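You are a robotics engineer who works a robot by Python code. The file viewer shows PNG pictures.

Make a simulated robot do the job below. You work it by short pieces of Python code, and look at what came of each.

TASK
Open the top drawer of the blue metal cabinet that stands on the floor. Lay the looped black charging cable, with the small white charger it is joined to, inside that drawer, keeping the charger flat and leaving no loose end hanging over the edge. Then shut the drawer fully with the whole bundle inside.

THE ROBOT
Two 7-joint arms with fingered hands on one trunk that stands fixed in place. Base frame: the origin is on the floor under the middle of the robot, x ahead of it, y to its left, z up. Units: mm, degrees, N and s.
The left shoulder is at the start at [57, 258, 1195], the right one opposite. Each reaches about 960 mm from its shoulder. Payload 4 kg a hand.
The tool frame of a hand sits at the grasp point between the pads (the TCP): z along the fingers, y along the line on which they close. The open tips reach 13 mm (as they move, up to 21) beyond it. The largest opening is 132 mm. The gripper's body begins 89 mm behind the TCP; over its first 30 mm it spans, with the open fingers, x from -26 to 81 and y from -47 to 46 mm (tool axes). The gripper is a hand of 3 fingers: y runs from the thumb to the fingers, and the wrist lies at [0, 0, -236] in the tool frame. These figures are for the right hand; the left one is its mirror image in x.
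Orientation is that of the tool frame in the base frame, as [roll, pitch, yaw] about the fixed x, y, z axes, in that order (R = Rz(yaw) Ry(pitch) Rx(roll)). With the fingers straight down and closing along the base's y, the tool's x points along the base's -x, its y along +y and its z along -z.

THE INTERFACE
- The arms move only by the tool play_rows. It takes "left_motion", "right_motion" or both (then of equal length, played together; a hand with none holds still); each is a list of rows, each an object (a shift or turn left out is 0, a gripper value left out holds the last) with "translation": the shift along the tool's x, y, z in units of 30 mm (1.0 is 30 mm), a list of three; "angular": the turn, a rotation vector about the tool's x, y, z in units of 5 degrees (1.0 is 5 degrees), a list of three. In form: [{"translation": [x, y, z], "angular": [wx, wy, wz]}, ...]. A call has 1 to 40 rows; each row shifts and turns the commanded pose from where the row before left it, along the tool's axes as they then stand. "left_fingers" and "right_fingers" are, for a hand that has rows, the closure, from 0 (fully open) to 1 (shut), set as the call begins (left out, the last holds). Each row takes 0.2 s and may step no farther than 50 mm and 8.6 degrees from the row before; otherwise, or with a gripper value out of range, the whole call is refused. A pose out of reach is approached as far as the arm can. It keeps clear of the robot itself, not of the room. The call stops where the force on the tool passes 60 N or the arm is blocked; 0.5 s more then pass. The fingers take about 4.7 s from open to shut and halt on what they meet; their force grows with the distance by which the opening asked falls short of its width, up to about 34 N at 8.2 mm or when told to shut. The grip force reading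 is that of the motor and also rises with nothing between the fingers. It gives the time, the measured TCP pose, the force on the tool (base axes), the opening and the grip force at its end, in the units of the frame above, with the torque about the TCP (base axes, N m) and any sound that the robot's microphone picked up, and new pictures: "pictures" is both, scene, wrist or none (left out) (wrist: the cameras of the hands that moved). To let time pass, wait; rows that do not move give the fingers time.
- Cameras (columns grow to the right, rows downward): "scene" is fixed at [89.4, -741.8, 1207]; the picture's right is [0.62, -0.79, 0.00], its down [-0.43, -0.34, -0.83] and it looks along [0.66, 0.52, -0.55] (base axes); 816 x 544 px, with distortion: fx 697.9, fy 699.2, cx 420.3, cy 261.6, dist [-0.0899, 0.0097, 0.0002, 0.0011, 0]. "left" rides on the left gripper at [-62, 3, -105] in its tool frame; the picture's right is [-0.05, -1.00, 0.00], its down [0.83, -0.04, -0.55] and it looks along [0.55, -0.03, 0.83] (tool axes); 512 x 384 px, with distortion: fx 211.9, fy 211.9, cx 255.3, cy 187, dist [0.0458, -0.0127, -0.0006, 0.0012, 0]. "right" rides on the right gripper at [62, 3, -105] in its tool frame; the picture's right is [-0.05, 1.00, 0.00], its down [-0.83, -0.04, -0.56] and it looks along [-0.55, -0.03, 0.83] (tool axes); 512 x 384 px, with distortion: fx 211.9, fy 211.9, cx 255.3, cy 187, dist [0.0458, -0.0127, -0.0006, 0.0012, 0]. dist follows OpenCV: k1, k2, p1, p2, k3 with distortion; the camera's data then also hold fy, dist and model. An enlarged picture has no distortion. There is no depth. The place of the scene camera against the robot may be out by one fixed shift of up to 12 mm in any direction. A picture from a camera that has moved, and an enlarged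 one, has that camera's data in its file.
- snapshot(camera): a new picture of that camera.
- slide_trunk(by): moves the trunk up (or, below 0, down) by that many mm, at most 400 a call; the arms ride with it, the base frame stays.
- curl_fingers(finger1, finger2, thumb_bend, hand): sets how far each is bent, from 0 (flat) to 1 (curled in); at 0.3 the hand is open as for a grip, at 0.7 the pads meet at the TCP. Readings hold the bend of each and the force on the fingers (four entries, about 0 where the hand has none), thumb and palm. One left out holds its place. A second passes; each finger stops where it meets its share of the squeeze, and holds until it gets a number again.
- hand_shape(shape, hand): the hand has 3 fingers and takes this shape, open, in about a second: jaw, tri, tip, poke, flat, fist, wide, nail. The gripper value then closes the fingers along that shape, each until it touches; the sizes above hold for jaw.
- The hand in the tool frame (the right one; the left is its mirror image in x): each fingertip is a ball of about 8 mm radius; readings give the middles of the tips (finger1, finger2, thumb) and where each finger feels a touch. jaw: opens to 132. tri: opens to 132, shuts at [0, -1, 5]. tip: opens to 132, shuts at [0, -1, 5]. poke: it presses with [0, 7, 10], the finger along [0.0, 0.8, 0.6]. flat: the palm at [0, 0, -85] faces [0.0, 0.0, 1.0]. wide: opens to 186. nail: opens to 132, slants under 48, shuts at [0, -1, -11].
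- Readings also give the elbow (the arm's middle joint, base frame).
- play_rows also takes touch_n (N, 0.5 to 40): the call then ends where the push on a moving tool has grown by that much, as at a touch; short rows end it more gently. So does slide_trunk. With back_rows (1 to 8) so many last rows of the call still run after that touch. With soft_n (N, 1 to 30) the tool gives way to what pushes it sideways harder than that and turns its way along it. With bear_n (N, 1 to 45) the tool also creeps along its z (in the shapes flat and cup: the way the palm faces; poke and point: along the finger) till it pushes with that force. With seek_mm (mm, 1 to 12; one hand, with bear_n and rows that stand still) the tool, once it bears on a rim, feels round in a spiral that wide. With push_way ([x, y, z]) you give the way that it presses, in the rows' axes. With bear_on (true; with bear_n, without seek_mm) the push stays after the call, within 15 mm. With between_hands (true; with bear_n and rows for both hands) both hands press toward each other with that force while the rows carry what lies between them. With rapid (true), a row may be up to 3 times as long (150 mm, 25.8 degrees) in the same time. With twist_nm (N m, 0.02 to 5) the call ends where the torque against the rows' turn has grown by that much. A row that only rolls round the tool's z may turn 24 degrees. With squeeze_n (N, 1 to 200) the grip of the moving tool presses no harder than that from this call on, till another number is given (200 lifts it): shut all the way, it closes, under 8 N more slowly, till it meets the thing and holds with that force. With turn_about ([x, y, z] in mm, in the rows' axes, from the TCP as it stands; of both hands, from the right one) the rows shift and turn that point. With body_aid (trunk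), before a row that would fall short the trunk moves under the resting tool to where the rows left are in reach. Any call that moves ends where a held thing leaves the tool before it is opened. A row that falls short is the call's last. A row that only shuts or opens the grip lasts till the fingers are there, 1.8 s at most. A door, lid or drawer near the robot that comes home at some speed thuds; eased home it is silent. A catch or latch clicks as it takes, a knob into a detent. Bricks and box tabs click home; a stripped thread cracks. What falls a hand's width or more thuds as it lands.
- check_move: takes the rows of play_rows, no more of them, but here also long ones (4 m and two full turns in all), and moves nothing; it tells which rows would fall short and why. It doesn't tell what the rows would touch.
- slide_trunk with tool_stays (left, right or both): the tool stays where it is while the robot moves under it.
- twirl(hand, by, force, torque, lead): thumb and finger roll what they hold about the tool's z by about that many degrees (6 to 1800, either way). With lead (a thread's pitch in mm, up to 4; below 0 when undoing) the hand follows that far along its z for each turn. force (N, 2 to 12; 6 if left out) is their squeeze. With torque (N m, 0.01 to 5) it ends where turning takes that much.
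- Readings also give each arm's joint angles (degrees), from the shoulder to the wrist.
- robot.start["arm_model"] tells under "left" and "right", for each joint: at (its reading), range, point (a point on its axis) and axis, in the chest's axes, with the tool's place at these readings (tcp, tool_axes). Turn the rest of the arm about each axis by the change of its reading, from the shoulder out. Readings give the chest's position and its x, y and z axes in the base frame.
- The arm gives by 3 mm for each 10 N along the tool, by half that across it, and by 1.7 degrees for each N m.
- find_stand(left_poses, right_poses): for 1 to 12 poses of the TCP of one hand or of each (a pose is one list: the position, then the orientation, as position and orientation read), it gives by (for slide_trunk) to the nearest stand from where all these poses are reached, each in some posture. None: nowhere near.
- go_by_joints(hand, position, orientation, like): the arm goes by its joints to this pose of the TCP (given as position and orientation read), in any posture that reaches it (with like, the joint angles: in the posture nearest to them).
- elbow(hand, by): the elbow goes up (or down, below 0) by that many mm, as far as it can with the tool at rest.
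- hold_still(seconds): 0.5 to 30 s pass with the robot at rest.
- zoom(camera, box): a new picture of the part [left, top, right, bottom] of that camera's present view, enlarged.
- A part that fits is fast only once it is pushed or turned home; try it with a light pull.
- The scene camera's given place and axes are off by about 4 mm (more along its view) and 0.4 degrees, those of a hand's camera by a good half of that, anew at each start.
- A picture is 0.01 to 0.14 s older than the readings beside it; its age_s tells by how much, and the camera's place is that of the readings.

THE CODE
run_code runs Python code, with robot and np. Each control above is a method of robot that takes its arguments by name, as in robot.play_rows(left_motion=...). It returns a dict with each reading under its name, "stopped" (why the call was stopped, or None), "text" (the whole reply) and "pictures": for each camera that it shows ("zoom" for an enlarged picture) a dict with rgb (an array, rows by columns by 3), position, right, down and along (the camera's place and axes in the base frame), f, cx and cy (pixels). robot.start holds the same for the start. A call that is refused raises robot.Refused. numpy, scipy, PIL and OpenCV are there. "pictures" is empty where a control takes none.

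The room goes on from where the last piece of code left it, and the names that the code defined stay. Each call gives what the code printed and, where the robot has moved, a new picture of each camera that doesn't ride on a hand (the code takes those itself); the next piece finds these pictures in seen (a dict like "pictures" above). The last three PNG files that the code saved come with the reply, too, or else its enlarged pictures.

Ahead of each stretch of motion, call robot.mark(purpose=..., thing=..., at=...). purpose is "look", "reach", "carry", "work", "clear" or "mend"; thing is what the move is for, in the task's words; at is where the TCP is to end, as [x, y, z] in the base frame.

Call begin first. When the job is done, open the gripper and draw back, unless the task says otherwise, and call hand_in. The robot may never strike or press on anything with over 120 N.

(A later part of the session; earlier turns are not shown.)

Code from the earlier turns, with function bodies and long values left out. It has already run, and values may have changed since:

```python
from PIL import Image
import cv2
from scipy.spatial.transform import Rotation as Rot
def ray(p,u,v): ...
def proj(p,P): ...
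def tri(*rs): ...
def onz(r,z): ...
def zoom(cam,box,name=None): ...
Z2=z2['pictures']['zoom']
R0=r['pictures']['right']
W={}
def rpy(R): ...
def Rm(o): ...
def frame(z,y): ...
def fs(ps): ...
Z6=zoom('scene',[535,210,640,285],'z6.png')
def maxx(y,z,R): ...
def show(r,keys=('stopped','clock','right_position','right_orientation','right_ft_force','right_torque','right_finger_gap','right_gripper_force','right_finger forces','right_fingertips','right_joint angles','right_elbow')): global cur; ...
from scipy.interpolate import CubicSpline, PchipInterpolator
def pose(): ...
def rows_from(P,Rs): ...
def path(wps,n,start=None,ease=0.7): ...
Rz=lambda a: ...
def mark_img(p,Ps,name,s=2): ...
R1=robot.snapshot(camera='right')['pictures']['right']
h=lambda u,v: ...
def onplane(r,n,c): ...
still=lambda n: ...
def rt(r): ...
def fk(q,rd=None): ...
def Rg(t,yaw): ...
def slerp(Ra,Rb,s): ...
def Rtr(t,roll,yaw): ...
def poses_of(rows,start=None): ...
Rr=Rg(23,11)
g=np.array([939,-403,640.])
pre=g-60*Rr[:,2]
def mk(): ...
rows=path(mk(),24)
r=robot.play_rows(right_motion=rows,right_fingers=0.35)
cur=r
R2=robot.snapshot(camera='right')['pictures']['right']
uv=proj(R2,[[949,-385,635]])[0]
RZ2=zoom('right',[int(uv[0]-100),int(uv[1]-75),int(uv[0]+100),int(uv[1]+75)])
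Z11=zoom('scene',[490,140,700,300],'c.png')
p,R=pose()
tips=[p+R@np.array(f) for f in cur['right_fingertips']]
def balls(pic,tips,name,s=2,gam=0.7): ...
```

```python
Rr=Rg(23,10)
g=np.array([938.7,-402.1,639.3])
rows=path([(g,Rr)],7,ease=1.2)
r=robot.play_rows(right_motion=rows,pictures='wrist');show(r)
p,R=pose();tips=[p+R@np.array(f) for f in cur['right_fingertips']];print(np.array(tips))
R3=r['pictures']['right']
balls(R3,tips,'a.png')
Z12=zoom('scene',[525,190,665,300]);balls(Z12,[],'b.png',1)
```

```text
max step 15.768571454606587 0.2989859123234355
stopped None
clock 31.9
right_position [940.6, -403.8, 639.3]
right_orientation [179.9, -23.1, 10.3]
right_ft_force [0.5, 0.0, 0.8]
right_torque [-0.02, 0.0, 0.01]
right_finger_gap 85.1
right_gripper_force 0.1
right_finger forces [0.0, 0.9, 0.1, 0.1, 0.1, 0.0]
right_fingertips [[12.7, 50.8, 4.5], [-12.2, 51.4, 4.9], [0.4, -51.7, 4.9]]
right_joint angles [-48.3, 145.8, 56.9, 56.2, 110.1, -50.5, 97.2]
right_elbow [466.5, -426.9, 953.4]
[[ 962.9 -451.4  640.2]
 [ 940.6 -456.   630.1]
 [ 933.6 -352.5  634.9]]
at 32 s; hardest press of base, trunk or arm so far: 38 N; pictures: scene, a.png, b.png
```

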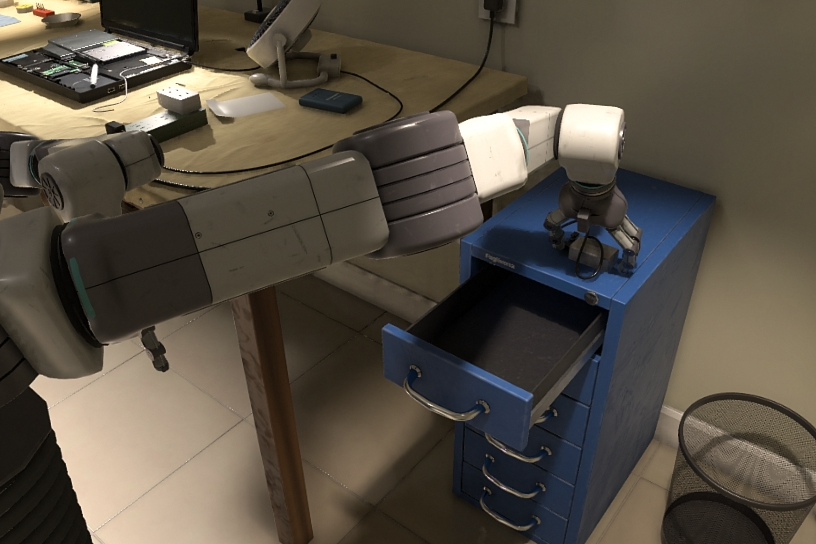

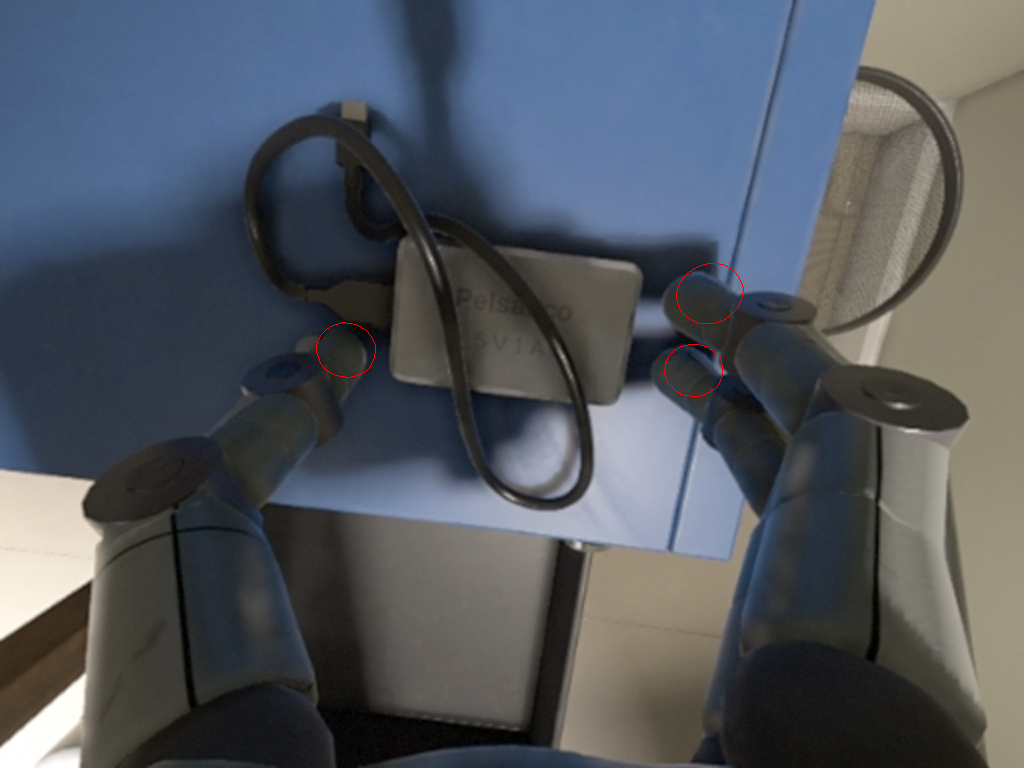

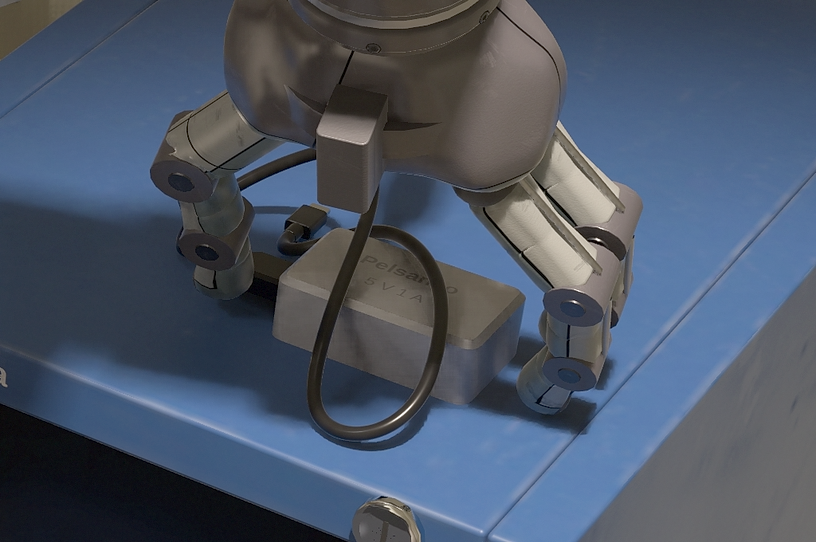

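```python
p,R=pose()
rows=path([(p+[-0.3,1.5,0.8],R)],2)+still(4)
r=robot.play_rows(right_motion=rows,right_fingers=1.0,squeeze_n=12,pictures='wrist');cur=r;rt(r)
p,R=pose();tips=[p+R@np.array(f) for f in cur['right_fingertips']];print(np.array(tips))
R4=r['pictures']['right']
balls(R4,[],'a.png')
Z13=zoom('scene',[525,190,665,300]);balls(Z13,[],'b.png',1)
```

```text
max step 0.8631338250815891 0.0
clock: 35.2
left_elbow: [452.0, 370.1, 749.8]
right_position: [940.1, -401.7, 640.4]
right_orientation: [179.8, -23.0, 9.9]
right_ft_force: [-0.6, -0.3, 2.7]
right_mean force: [0.31, -0.93, 1.96]
right_torque: [-0.05, -0.04, -0.02]
right_finger_gap: 62.0
right_gripper_force: 12.4
right_shape: jaw
right_bend: [0.52, 0.54, 0.49]
right_finger forces: [5.4, 7.4, 0.1, 0.0, 11.1, 0.1]
right_fingertips: [[11.3, 37.5, 4.4], [-13.0, 33.8, 5.0], [-0.2, -43.8, 3.6]]
right_touch: [[12.1, 31.9, 6.2], [-11.9, 30.6, 7.5], [-1.2, -37.5, 4.2]]
right_joint angles: [-48.2, 146.0, 56.7, 56.3, 109.9, -50.5, 98.1]
right_elbow: [470.3, -426.0, 953.0]
right joints allow a turn about the tool's z of: [70.0, -270.0]
trunk travel left (down, up): [-2.0, 460.0]
chest position: [147.4, -0.8, 929.7]
chest axes: [[0.8579, 0.0005, -0.5138], [0.0, 1.0, 0.001], [0.5138, -0.0008, 0.8579]]
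hardest press of base, trunk or arm so far: 38 N
stops so far: 2
[[ 958.4 -436.6  640.9]
 [ 936.  -436.7  630.8]
 [ 933.8 -358.3  636.9]]
at 35 s; hardest press of base, trunk or arm so far: 38 N; pictures: scene, a.png, b.png
```

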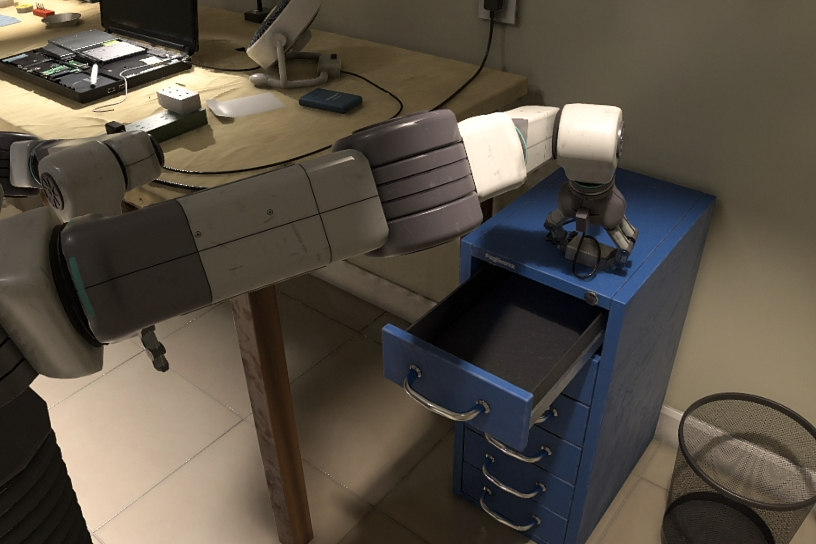

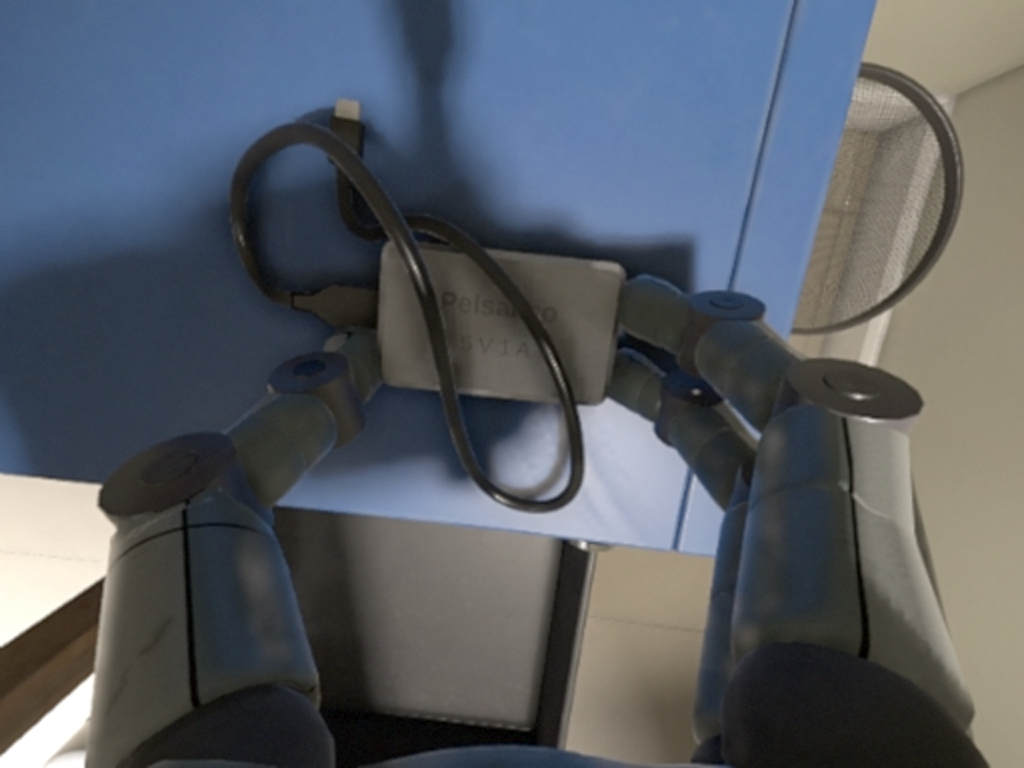

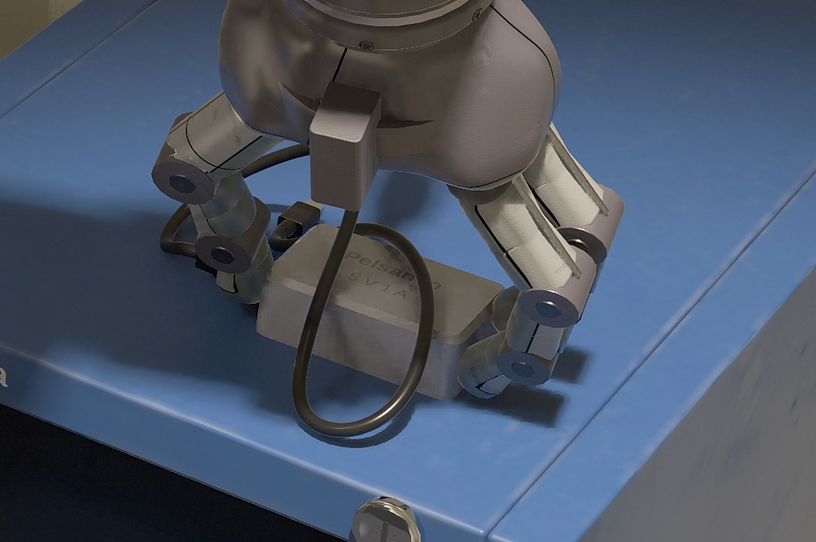

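```python
p,R=pose();Rc=R.copy();p_pick=p.copy()
over=np.array([768,-365,672.]);place=np.array([765,-365,541.])
rows=path([(p+[-8,0,42],Rc),([860,-385,695],Rc),(over,Rc)],17,ease=1.2)
c=robot.check_move(right_motion=rows+path([(place,Rc)],8,start=(over,Rc)))['text'];print(c)
if c.startswith('every'):
    robot.mark(purpose='carry',thing='white charger with its black cable',at=[float(a) for a in place])
    r=robot.play_rows(right_motion=rows,pictures='wrist');cur=r;rt(r)
    R5=robot.snapshot(camera='right')['pictures']['right']
    balls(R5,[],'a.png')
    Z14=zoom('scene',[390,190,660,420]);balls(Z14,[],'b.png',1)
```

```text
max step 26.72399737259424 0.0
max step 23.60510039617186 0.0
every row is in reach
right fingertips at the last pose, as now bent (base frame): [[783.0, -398.0, 540.0], [760.0, -399.0, 531.0], [758.0, -320.0, 536.0]]
clock: 39.1
left_elbow: [452.0, 370.1, 749.8]
right_position: [766.7, -362.9, 671.5]
right_orientation: [179.9, -23.0, 9.7]
right_ft_force: [0.0, 0.0, -0.2]
right_torque: [0.0, 0.01, 0.02]
right_finger_gap: 61.6
right_gripper_force: 12.2
right_shape: jaw
right_bend: [0.52, 0.55, 0.49]
right_finger forces: [5.2, 6.1, 0.0, 0.0, 12.0, 0.1]
right_fingertips: [[11.3, 37.5, 4.4], [-13.0, 33.8, 5.0], [-0.2, -43.8, 3.6]]
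right_touch: [[12.1, 31.6, 6.2], [-11.0, 28.0, 6.5], [-0.9, -37.8, 3.4]]
right_joint angles: [-22.8, 119.9, 41.2, 111.0, 85.4, -50.3, 129.6]
right_elbow: [339.5, -541.6, 1001.2]
right joints allow a turn about the tool's z of: [40.0, -300.0]
trunk travel left (down, up): [-2.0, 460.0]
chest position: [148.2, -0.8, 929.7]
chest axes: [[0.8573, 0.0007, -0.5148], [0.0, 1.0, 0.0013], [0.5148, -0.0011, 0.8573]]
hardest press of base, trunk or arm so far: 38 N
stops so far: 2
at 39 s; hardest press of base, trunk or arm so far: 38 N; pictures: scene, a.png, b.png
```

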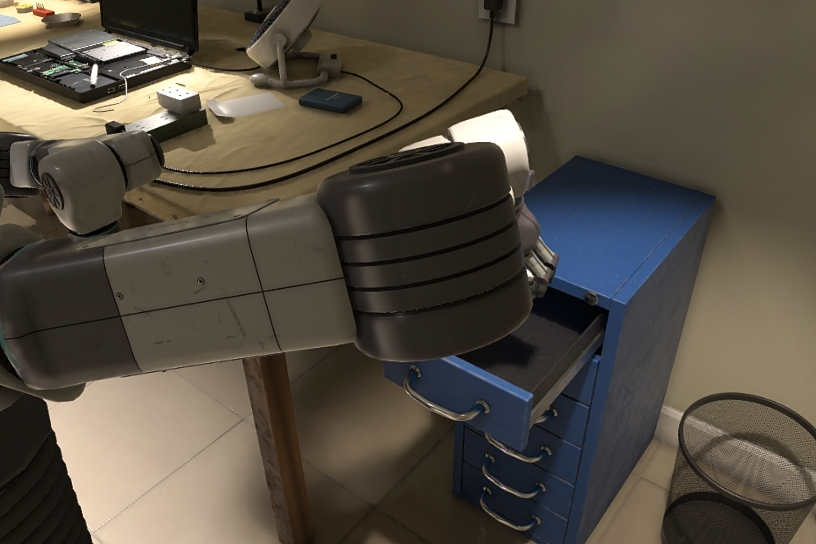

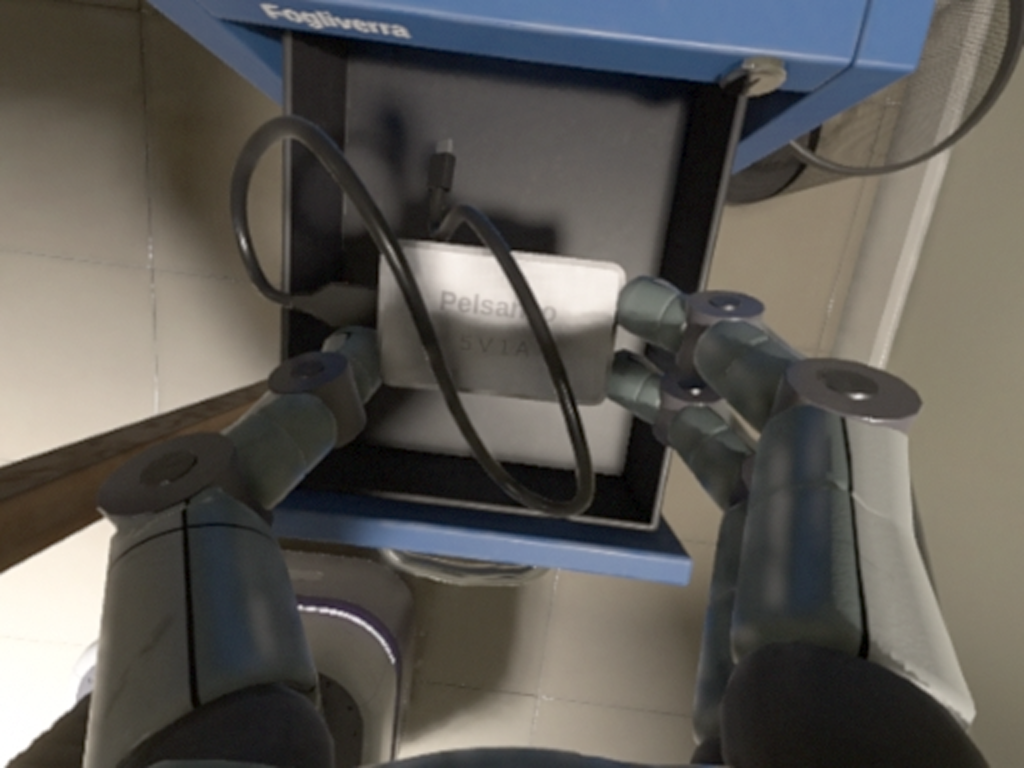

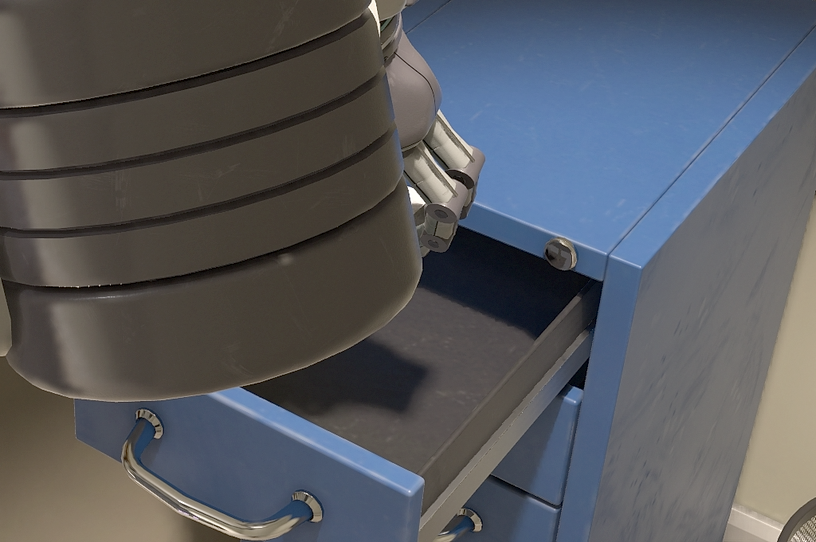

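```python
for z in (578,582):
    print(z,[onz(ray(R5,*h(*uv)),z) for uv in [(654,527),(740,100),(286,100),(284,340),(380,495)]])
for z in (512,517,522):
    print(z,[onz(ray(R5,*h(*uv)),z) for uv in [(622,476),(688,105),(346,100),(343,220),(380,446)]])
print([onz(ray(R5,*h(*uv)),630) for uv in [(440,232),(445,145)]], onz(ray(R5,*h(440,243)),677), onz(ray(R5,*h(560,512)),655), onz(ray(R5,*h(232,200)),672))
```

```text
578 [array([ 671.4, -449.1,  578. ]), array([ 879.8, -448. ,  578. ]), array([ 857.1, -246.7,  578. ]), array([ 748.2, -246.9,  578. ]), array([ 670.3, -300.3,  578. ])]
582 [array([ 673.5, -447.5,  582. ]), array([ 878. , -446.4,  582. ]), array([ 855.8, -248.8,  582. ]), array([ 748.9, -249.1,  582. ]), array([ 672.5, -301.5,  582. ])]
512 [array([ 670.9, -447.8,  512. ]), array([ 903.8, -445.7,  512. ]), array([ 884., -246.,  512.]), array([ 816.9, -246.6,  512. ]), array([ 671.2, -278.7,  512. ])]
517 [array([ 673. , -446.3,  517. ]), array([ 901.7, -444.2,  517. ]), array([ 882.2, -248.1,  517. ]), array([ 816.4, -248.7,  517. ]), array([ 673.2, -280.2,  517. ])]
522 [array([ 675. , -444.7,  522. ]), array([ 899.6, -442.7,  522. ]), array([ 880.5, -250.2,  522. ]), array([ 815.8, -250.7,  522. ]), array([ 675.2, -281.7,  522. ])]
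[array([ 803.6, -330.5,  630. ]), array([ 832.4, -329.8,  630. ])] [ 795.5 -340.   677. ] [ 713.4 -385.   655. ] [ 799.7 -283.7  672. ]
at 39 s; hardest press of base, trunk or arm so far: 38 N; pictures: none, as the robot has not moved
```

```python
robot.mark(purpose='carry',thing='white charger with its black cable',at=[760,-357,534])
rows=path([([769,-357,590],Rc),([761,-357,547],Rc)],10,ease=1.2)
r=robot.play_rows(right_motion=rows,pictures='wrist');show(r,('stopped','right_position','right_ft_force','right_finger forces','right_joint angles'))
R6=r['pictures']['right'];balls(R6,[],'a.png')
```

```text
max step 22.330809782784076 0.050820887868849245
stopped None
right_position [761.7, -359.2, 546.3]
right_ft_force [-0.2, 0.3, -1.8]
right_finger forces [5.1, 6.1, 0.0, 0.0, 11.8, 0.0]
right_joint angles [-37.4, 123.2, 37.6, 107.6, 69.4, -36.9, 140.5]
at 42 s; hardest press of base, trunk or arm so far: 38 N; pictures: scene, a.png
```

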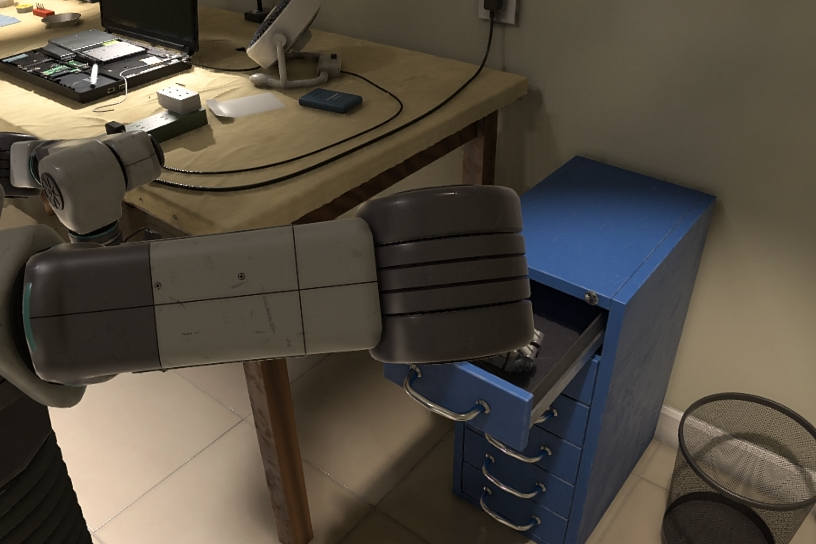

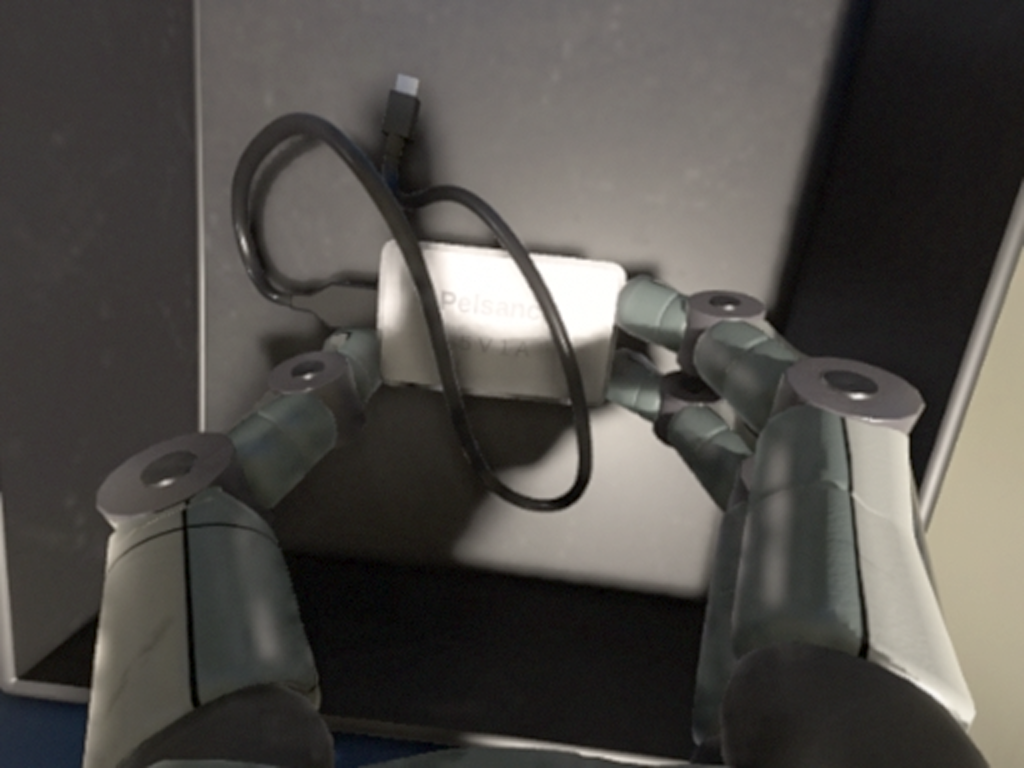

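```python
p,R=pose()
rows=path([(p+[0,1,-20],R)],8,ease=0)
r=robot.play_rows(right_motion=rows,touch_n=2.5,pictures='wrist');cur=r;rt(r)
R7=r['pictures']['right'];balls(R7,[],'a.png',gam=1)
```

```text
max step 2.5031230493125984 0.0
clock: 43.5
left_elbow: [453.6, 369.5, 748.2]
right_position: [761.0, -358.4, 536.0]
right_orientation: [179.7, -23.4, 10.4]
right_ft_force: [0.5, -0.6, 0.6]
right_torque: [-0.02, 0.02, 0.03]
right_finger_gap: 61.6
right_gripper_force: 11.5
right_shape: jaw
right_bend: [0.52, 0.55, 0.49]
right_finger forces: [5.2, 7.4, 0.0, 0.1, 11.8, 0.1]
right_fingertips: [[11.3, 37.5, 4.4], [-12.2, 33.2, 5.0], [-0.2, -43.8, 3.6]]
right_touch: [[12.5, 31.0, 6.5], [-10.8, 29.2, 7.4], [-1.0, -38.3, 4.4]]
right_joint angles: [-38.9, 123.9, 37.5, 106.8, 68.0, -35.9, 141.8]
right_elbow: [377.1, -529.4, 957.6]
right joints allow a turn about the tool's z of: [30.0, -330.0]
trunk travel left (down, up): [-2.0, 460.0]
chest position: [148.3, -0.7, 929.4]
chest axes: [[0.857, 0.0006, -0.5153], [0.0, 1.0, 0.0012], [0.5153, -0.001, 0.857]]
hardest press of base, trunk or arm so far: 38 N
stops so far: 2
stopped in row 6 (right hand): the force on the tool changed by as much as was asked; the commanded pose now lies on the row's line, as far along as the tool got
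at 43 s; hardest press of base, trunk or arm so far: 38 N; pictures: scene, a.png
```

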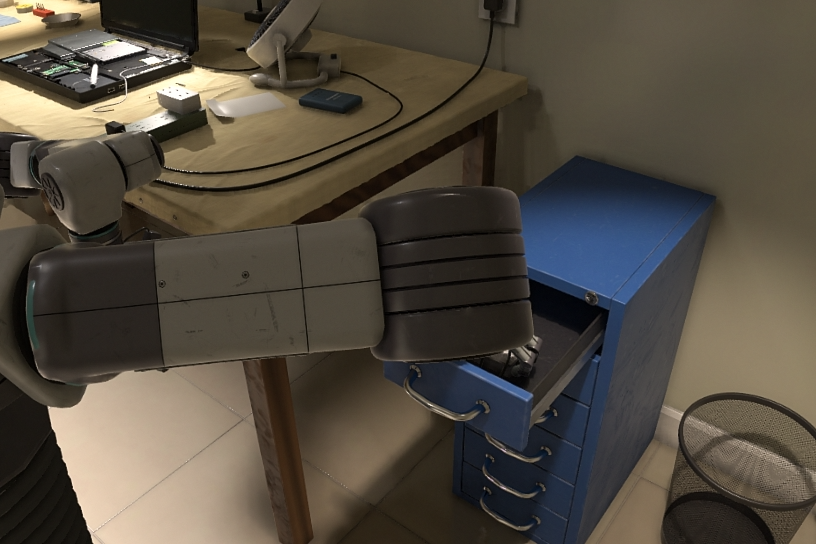

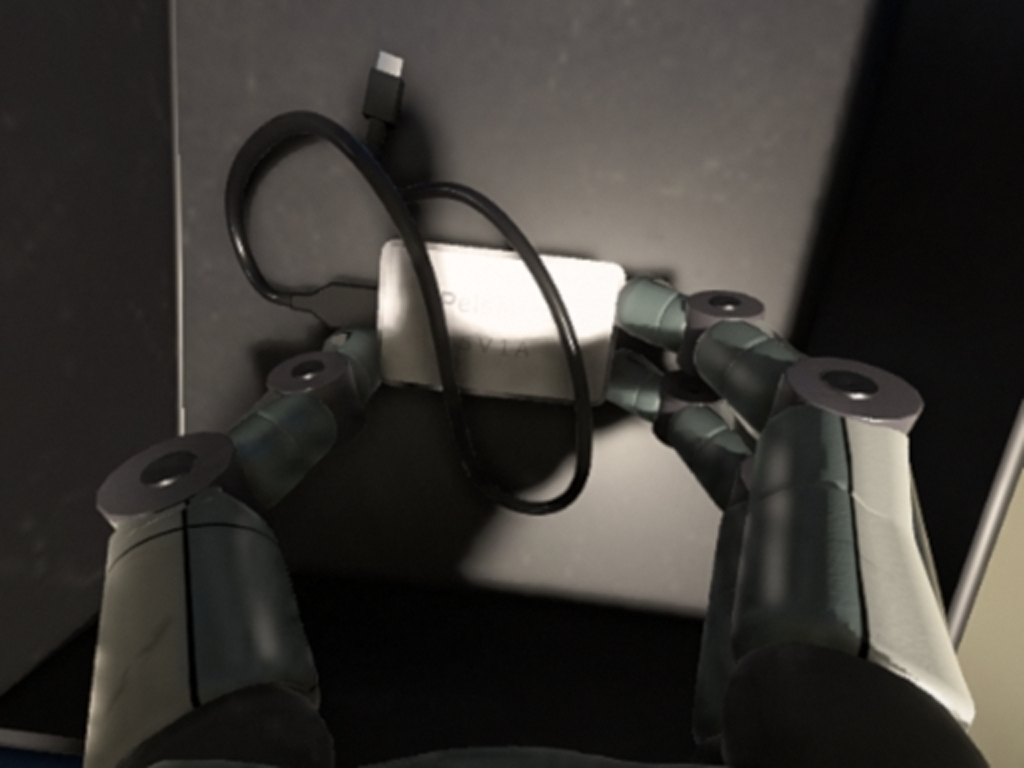

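```python
p,R=pose()
up=p-112*R[:,2]
robot.mark(purpose='clear',thing='white charger with its black cable',at=[float(a) for a in up])
r=robot.play_rows(right_motion=still(3)+path([(up,R)],8,ease=1.2),right_fingers=0.41,pictures='wrist');cur=r;rt(r)
R8=robot.snapshot(camera='right')['pictures']['right'];balls(R8,[],'a.png',gam=0.8)
uv=proj(R8,[[775,-335,535]])[0];print(uv)
RZ8=zoom('right',[int(uv[0]-90),max(0,int(uv[1]-68)),int(uv[0]+90),max(0,int(uv[1]-68))+135]);mark_img(RZ8,[],'b.png')
```

```text
max step 24.58771987800759 0.0
clock: 47.1
left_elbow: [450.9, 368.0, 747.0]
right_position: [717.7, -365.6, 640.3]
right_orientation: [179.8, -23.4, 10.2]
right_ft_force: [0.3, 0.0, -0.4]
right_torque: [0.01, -0.02, 0.0]
right_finger_gap: 80.1
right_gripper_force: 0.0
right_shape: jaw
right_bend: [0.46, 0.46, 0.46]
right_finger forces: [0.0, 0.0, 0.0, 0.0, 0.0, 0.0]
right_fingertips: [[12.1, 47.0, 6.0], [-11.2, 47.9, 5.5], [0.6, -48.3, 3.8]]
right_joint angles: [-21.5, 111.7, 36.6, 120.6, 74.8, -50.2, 134.7]
right_elbow: [302.9, -563.1, 977.9]
right joints allow a turn about the tool's z of: [40.0, -310.0]
trunk travel left (down, up): [-2.0, 460.0]
chest position: [148.1, -0.9, 929.4]
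chest axes: [[0.8572, 0.0007, -0.515], [0.0, 1.0, 0.0014], [0.515, -0.0012, 0.8572]]
hardest press of base, trunk or arm so far: 38 N
stops so far: 2
[237.7 101.9]
at 47 s; hardest press of base, trunk or arm so far: 38 N; pictures: scene, a.png, b.png
```

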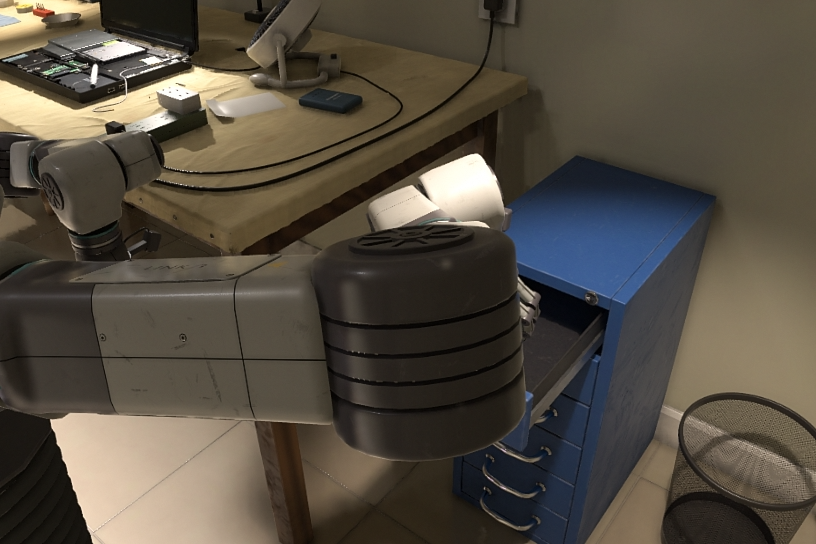

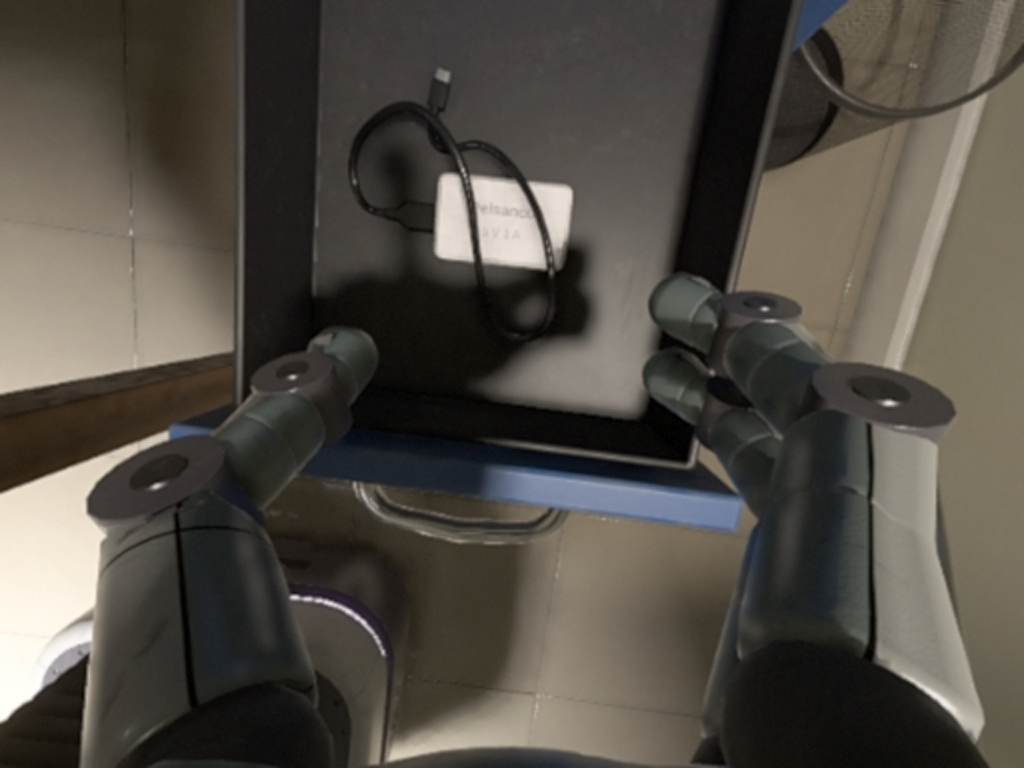

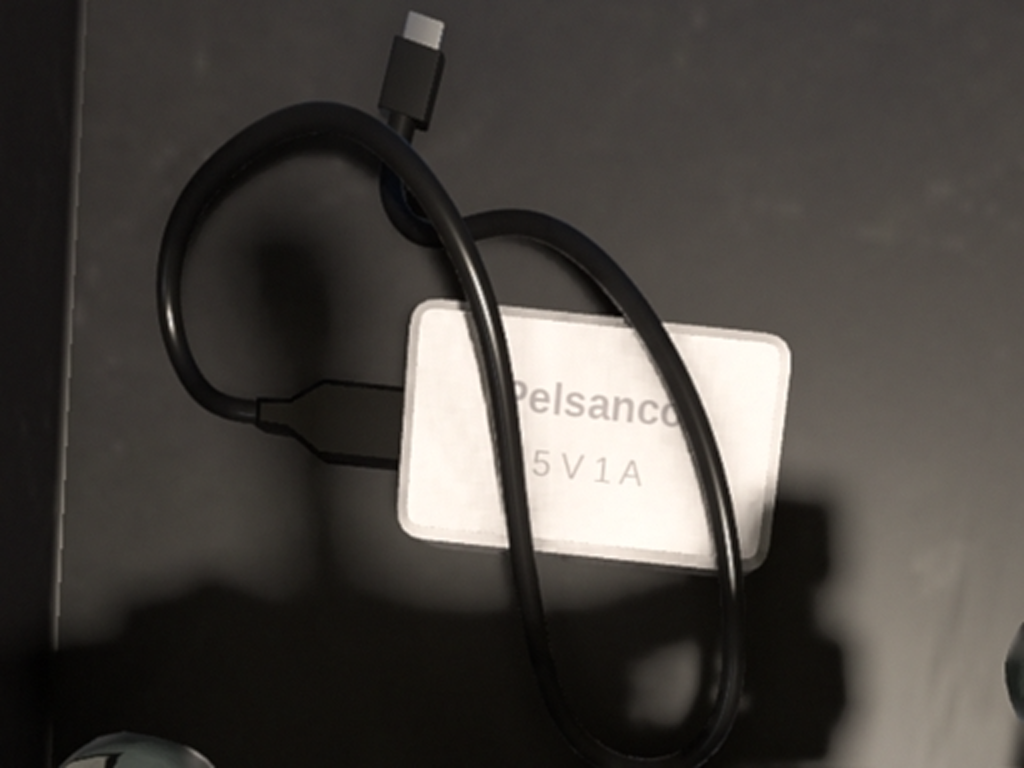

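```python
print('front edge',[onz(ray(R8,*h(*uv)),598) for uv in [(738,532),(170,438)]])
print('chg',[onz(ray(RZ8,*h(*uv)),540) for uv in [(410,295),(793,336),(766,577),(396,540)]])
p,R=pose()
Rp=Rtr(57,0,0.5)
prep=np.array([602,-351,543.])
wps=[([640,-360,655],Rtr(33,68,7)),([600,-354,615],Rtr(47,28,3)),(prep,Rp)]
rows=path(wps,19)
endp=np.array([840,-349.3,543.])
print(robot.check_move(right_motion=rows+path([(endp,Rp)],14,start=(prep,Rp)))['text'])
def ik_track(ps,q):
    q=np.array(q,float);out=[]
    for P,Rr_ in ps:
        for it in range(12):
            P0,R0_,J0=fk(q)
            e=np.r_[(P+[0,0,5]-P0)/300,Rot.from_matrix(Rr_@R0_.T).as_rotvec()]
            J=np.zeros((6,7))
            for i in range(7):
                qq=q.copy();qq[i]+=.1;P1,R1_,_=fk(qq)
                J[:,i]=np.r_[(P1-P0)/300,Rot.from_matrix(R1_@R0_.T).as_rotvec()]/.1
            q+=0.5*np.linalg.pinv(J)@e
        out.append((q.copy(),fk(q)[2][3]))
    return out
ps=poses_of(rows)
for (pp,RR),(q,e) in zip(ps,ik_track(ps,cur['right_joint angles'])): print(pp+RR@[0,-48,5],pp+RR@[-12,48,5],pp+RR@[12,48,5],q,e)
```

```text
front edge [array([ 651.6, -462.3,  598. ]), array([ 660.1, -232.5,  598. ])]
chg [array([ 786.4, -316.1,  540. ]), array([ 788.1, -381.4,  540. ]), array([ 748.2, -382.9,  540. ]), array([ 746.1, -317.7,  540. ])]
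max step 14.462098683492021 7.487888236117934
max step 25.053803092794745 0.0
every row is in reach
right fingertips at the last pose, as now bent (base frame): [[870.0, -337.0, 577.0], [870.0, -361.0, 578.0], [816.0, -349.0, 498.0]]
[ 700.  -317.7  637.6] [ 708.9 -414.   634.8] [ 730.3 -409.3  644.7] [-20.  109.2  35.9 122.8  72.9 -51.3 133.3] [ 296.6 -572.   972.6]
[ 687.9 -317.4  639.5] [ 699.9 -413.3  638.5] [ 720.9 -407.8  648.8] [-18.8 106.5  35.  125.6  69.9 -52.4 132.3] [ 283.4 -578.   964.7]
[ 674.2 -317.1  641.1] [ 689.8 -412.6  642.4] [ 710.3 -406.   653.1] [-17.6 103.1  34.1 128.6  66.5 -53.7 130.9] [ 268.1 -584.2  953.9]
[ 658.8 -316.9  642.3] [ 678.6 -411.5  646.4] [ 698.5 -403.8  657.5] [-16.5  99.1  33.2 131.9  62.6 -55.3 128.6] [ 250.  -590.1  939.3]
[ 642.5 -316.9  642.7] [ 667.1 -410.1  650.3] [ 686.1 -401.1  661.8] [-15.8  94.4  32.4 135.3  58.2 -56.9 125.3] [ 229.6 -594.8  920.9]
[ 627.1 -317.1  641.8] [ 657.1 -408.4  653.6] [ 675.  -397.8  665.5] [-15.8  89.5  31.8 138.5  53.6 -58.1 121. ] [ 208.6 -597.2  900.8]
[ 614.3 -318.2  638. ] [ 650.2 -406.1  656.4] [ 666.7 -393.5  668.5] [-16.7  85.8  31.1 141.1  48.1 -58.7 116.3] [ 191.9 -597.4  885. ]
[ 601.6 -320.1  630.2] [ 643.5 -403.   657. ] [ 658.3 -388.3  668.8] [-18.6  82.4  30.1 143.4  41.3 -58.7 111.3] [ 175.9 -596.2  871.3]
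[ 590.  -322.6  619.2] [ 637.3 -399.2  654.6] [ 650.2 -382.4  665.8] [-21.2  79.3  28.7 145.   33.5 -57.5 106.1] [ 159.4 -594.1  859.5]
[ 580.9 -325.8  606.1] [ 632.6 -394.8  649.9] [ 643.3 -376.   660.3] [-24.   76.8  26.8 145.7  25.2 -55.  101.4] [ 144.5 -591.4  851.2]
[ 575.3 -329.4  592.2] [ 630.2 -390.   643.9] [ 638.7 -369.5  653.3] [-26.5  75.2  24.5 145.3  17.  -51.6  97.5] [ 133.2 -589.2  846.6]
[ 573.6 -333.2  579.1] [ 630.5 -385.1  637.8] [ 636.9 -363.4  645.8] [-28.2  74.6  22.  143.9   9.3 -48.   95. ] [ 127.8 -588.1  845.3]
[ 574.  -336.8  565.5] [ 631.1 -380.6  630.1] [ 636.  -358.1  636.6] [-28.4  75.7  18.4 142.1   1.  -46.3  95.6] [ 131.9 -589.1  847.3]
[ 574.7 -340.1  551.5] [ 631.5 -376.5  620.9] [ 635.1 -353.3  625.9] [-28.1  77.2  14.5 139.8  -6.8 -44.8  97.4] [ 138.2 -590.4  849.8]
[ 575.7 -343.   538.4] [ 631.8 -372.9  611.4] [ 634.3 -349.3  615.1] [-27.1  79.   10.5 137.3 -13.9 -43.7 100. ] [ 146.7 -592.   853.3]
[ 576.8 -345.5  526.7] [ 631.9 -369.7  602.4] [ 633.6 -345.9  605. ] [-25.7  81.3   6.6 135.  -20.2 -43.2 103.4] [ 157.7 -593.8  858.4]
[ 577.8 -347.7  516.7] [ 632.1 -367.1  594.4] [ 633.  -343.2  596.1] [-23.9  84.4   2.5 132.8 -25.6 -43.3 107.6] [ 172.3 -595.6  866.7]
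[ 578.9 -349.5  508. ] [ 632.3 -364.8  587.3] [ 632.6 -340.8  588. ] [-22.5  89.6  -1.5 130.8 -30.6 -44.5 114.3] [ 196.5 -597.1  883.6]
[ 580.1 -351.2  500. ] [ 632.4 -362.7  580.5] [ 632.2 -338.7  580.5] [-25.7  96.3  -1.2 128.9 -34.8 -46.9 121.9] [ 228.3 -595.1  904.8]
at 47 s; hardest press of base, trunk or arm so far: 38 N; pictures: scene
```

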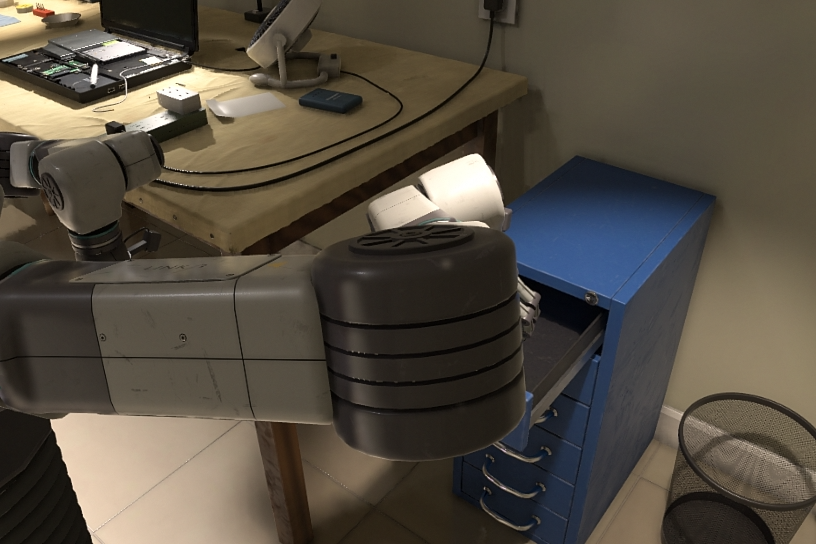

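```python
print('side wall foot',[onz(ray(R0,*uv),0) for uv in [(112,85),(150,190),(75,5)]])
wps=[([644,-360,645],Rtr(32,68,7)),([602,-354,604],Rtr(46,30,3)),(prep,Rp)]
rows=path(wps,18)
c=robot.check_move(right_motion=rows+path([(endp,Rp)],14,start=(prep,Rp)))['text'];print(c)
print(min(min(np.hypot(max(652-T[0],T[0]-672,0),max(T[2]-600,0)) for T in (pp+RR@[0,-48,5],pp+RR@[-12,48,5],pp+RR@[12,48,5])) for pp,RR in poses_of(rows))-8)
if c.startswith('every') and onz(ray(R0,112,85),0)[1]<-750:
    robot.mark(purpose='reach',thing='front of the top drawer',at=[float(a) for a in prep])
    r=robot.play_rows(right_motion=rows,pictures='wrist');cur=r;rt(r)
    balls(r['pictures']['right'],[],'a.png')
    Z15=zoom('scene',[380,230,640,450]);balls(Z15,[],'b.png',1)
```

```text
side wall foot [array([ 338.8, -922.1,    0. ]), array([ 810. , -939.4,    0. ]), array([ 115.3, -938.2,    0. ])]
max step 14.419792466219985 7.6840709772189655
max step 25.053803092794745 0.0
every row is in reach
right fingertips at the last pose, as now bent (base frame): [[870.0, -337.0, 577.0], [870.0, -361.0, 578.0], [817.0, -349.0, 498.0]]
8.851544566379829
clock: 51.2
left_elbow: [453.1, 371.4, 748.1]
right_position: [601.9, -350.9, 539.4]
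right_orientation: [123.2, -0.1, 90.2]
right_ft_force: [-0.1, -0.4, 1.3]
right_torque: [0.01, 0.03, 0.0]
right_finger_gap: 80.0
right_gripper_force: 0.0
right_shape: jaw
right_bend: [0.46, 0.46, 0.46]
right_finger forces: [0.0, 0.1, 0.0, 0.0, 0.0, 0.0]
right_fingertips: [[12.1, 47.0, 6.0], [-11.2, 47.9, 5.5], [0.6, -48.3, 3.8]]
right_joint angles: [-32.9, 97.9, 5.0, 128.4, -34.9, -48.3, 123.4]
right_elbow: [233.1, -595.1, 904.1]
right joints allow a turn about the tool's z of: [50.0, -340.0]
trunk travel left (down, up): [-2.0, 460.0]
chest position: [146.9, -0.3, 930.3]
chest axes: [[0.8578, 0.0008, -0.514], [0.0, 1.0, 0.0015], [0.514, -0.0013, 0.8578]]
hardest press of base, trunk or arm so far: 38 N
stops so far: 2
at 51 s; hardest press of base, trunk or arm so far: 38 N; pictures: scene, a.png, b.png
```

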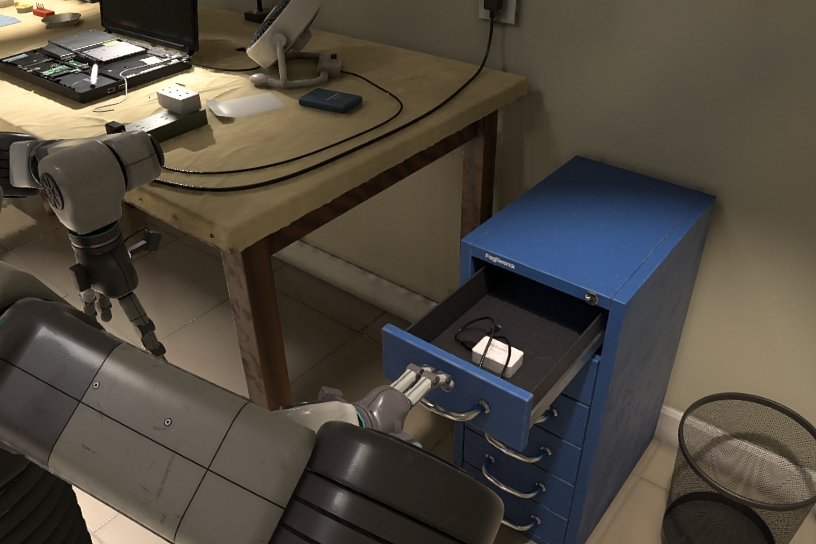

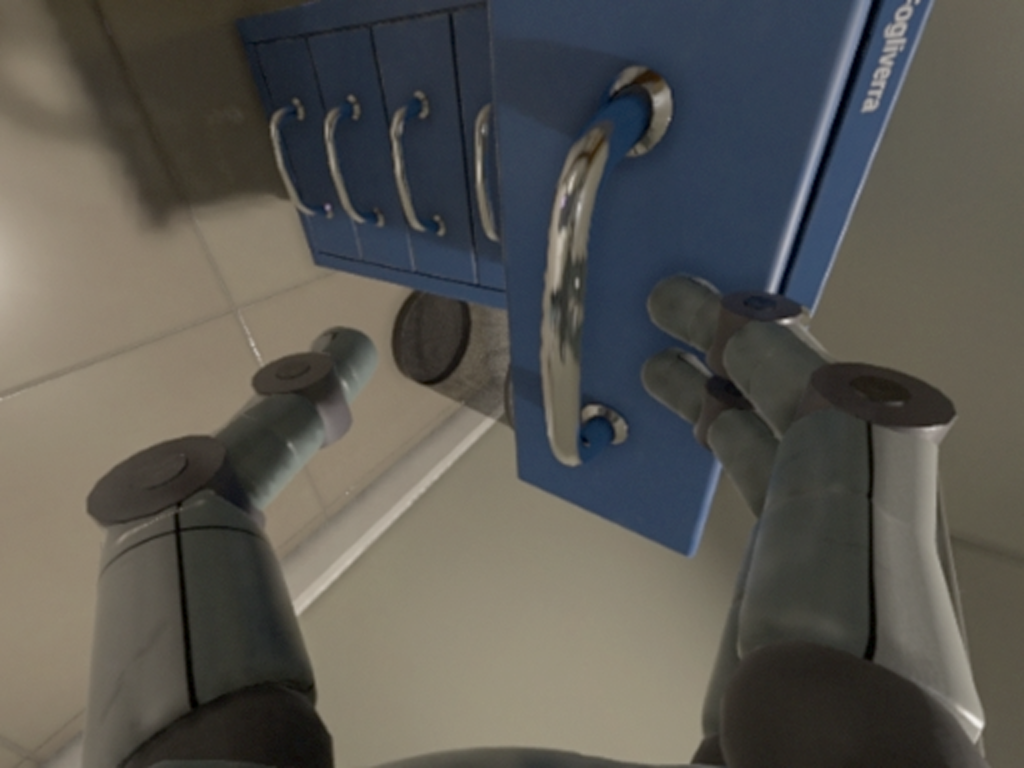

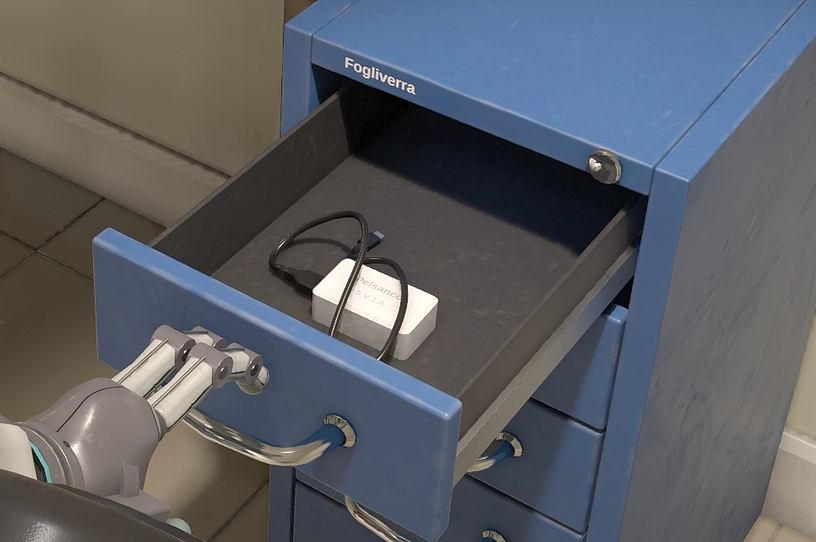

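```python
cv_=np.array([(170,270),(200,190),(260,135),(320,118),(390,150),(440,210),(475,285),(500,370)],float)
cv_=PchipInterpolator(range(8),cv_)(np.linspace(0,7,80))
zs=[]
for uv in [(325,218),(345,214),(363,228)]:
    b=min((tri(ray(Z15,*uv),ray(RZ8,*h(*c))) for c in cv_),key=lambda t:t[1][0]);print(b);zs.append(b[0][2])
if max(zs)<588:
    robot.mark(purpose='work',thing='top drawer',at=[838,-349,540])
    p,R=pose()
    rows=path([([822,-349.3,540],R)],20,ease=1.1)
    r=robot.play_rows(right_motion=rows);show(r,('stopped','right_position','right_ft_force','right_finger forces','right_fingertips'))
    if r['stopped'] is None and abs(r['right_ft_force'][0])<15:
        p,R=pose()
        r=robot.play_rows(right_motion=path([(p+[27,0.2,0],R)],10,ease=0),touch_n=10,pictures='wrist');cur=r;rt(r)
        balls(r['pictures']['right'],[],'a.png')
    Z16=zoom('scene',[450,220,650,380],'b.png')
```

```text
(array([ 805.9, -290.1,  545.4]), [np.float64(0.019672805197265844), np.float64(0.019672805197142908)])
(array([ 806.6, -304. ,  554.9]), [np.float64(0.10082319726049817), np.float64(0.10082319726046803)])
(array([ 784. , -330.8,  571.1]), [np.float64(0.26579375619896534), np.float64(0.2657937561989828)])
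max step 19.34072986108507 0.0
stopped None
right_position [822.8, -348.9, 541.6]
right_ft_force [-0.7, -0.2, -0.5]
right_finger forces [0.0, 0.0, 0.0, 0.0, 0.0, 0.0]
right_fingertips [[11.8, 48.2, 6.1], [-11.6, 48.8, 5.9], [0.6, -48.3, 3.8]]
max step 2.700074073058043 0.0
clock: 57.8
left_elbow: [451.3, 371.5, 749.5]
right_position: [835.8, -348.0, 539.4]
right_orientation: [123.2, 0.0, 90.2]
right_ft_force: [-4.2, -1.5, -0.5]
right_torque: [0.04, -0.11, -0.03]
right_finger_gap: 77.0
right_gripper_force: 0.0
right_shape: jaw
right_bend: [0.47, 0.47, 0.47]
right_finger forces: [2.0, 1.8, 0.1, 0.1, 0.0, 0.0]
right_fingertips: [[11.9, 46.0, 5.5], [-10.8, 45.7, 5.1], [0.6, -48.3, 3.8]]
right_touch: [[11.0, 48.0, 14.3], [-12.6, 47.7, 13.7], -]
right_joint angles: [-47.1, 131.1, 27.4, 93.8, -16.1, -32.7, 139.7]
right_elbow: [410.5, -505.3, 935.5]
right joints allow a turn about the tool's z of: [50.0, -340.0]
trunk travel left (down, up): [-3.0, 459.0]
chest position: [146.6, -1.4, 931.5]
chest axes: [[0.8582, 0.0008, -0.5133], [-0.0002, 1.0, 0.0013], [0.5133, -0.001, 0.8582]]
heard: click
hardest press of base, trunk or arm so far: 38 N
stops so far: 2
stopped in row 9 (right hand): the force on the tool changed by as much as was asked; the commanded pose now lies on the row's line, as far along as the tool got
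at 58 s; hardest press of base, trunk or arm so far: 38 N; pictures: scene, a.png, b.png
```

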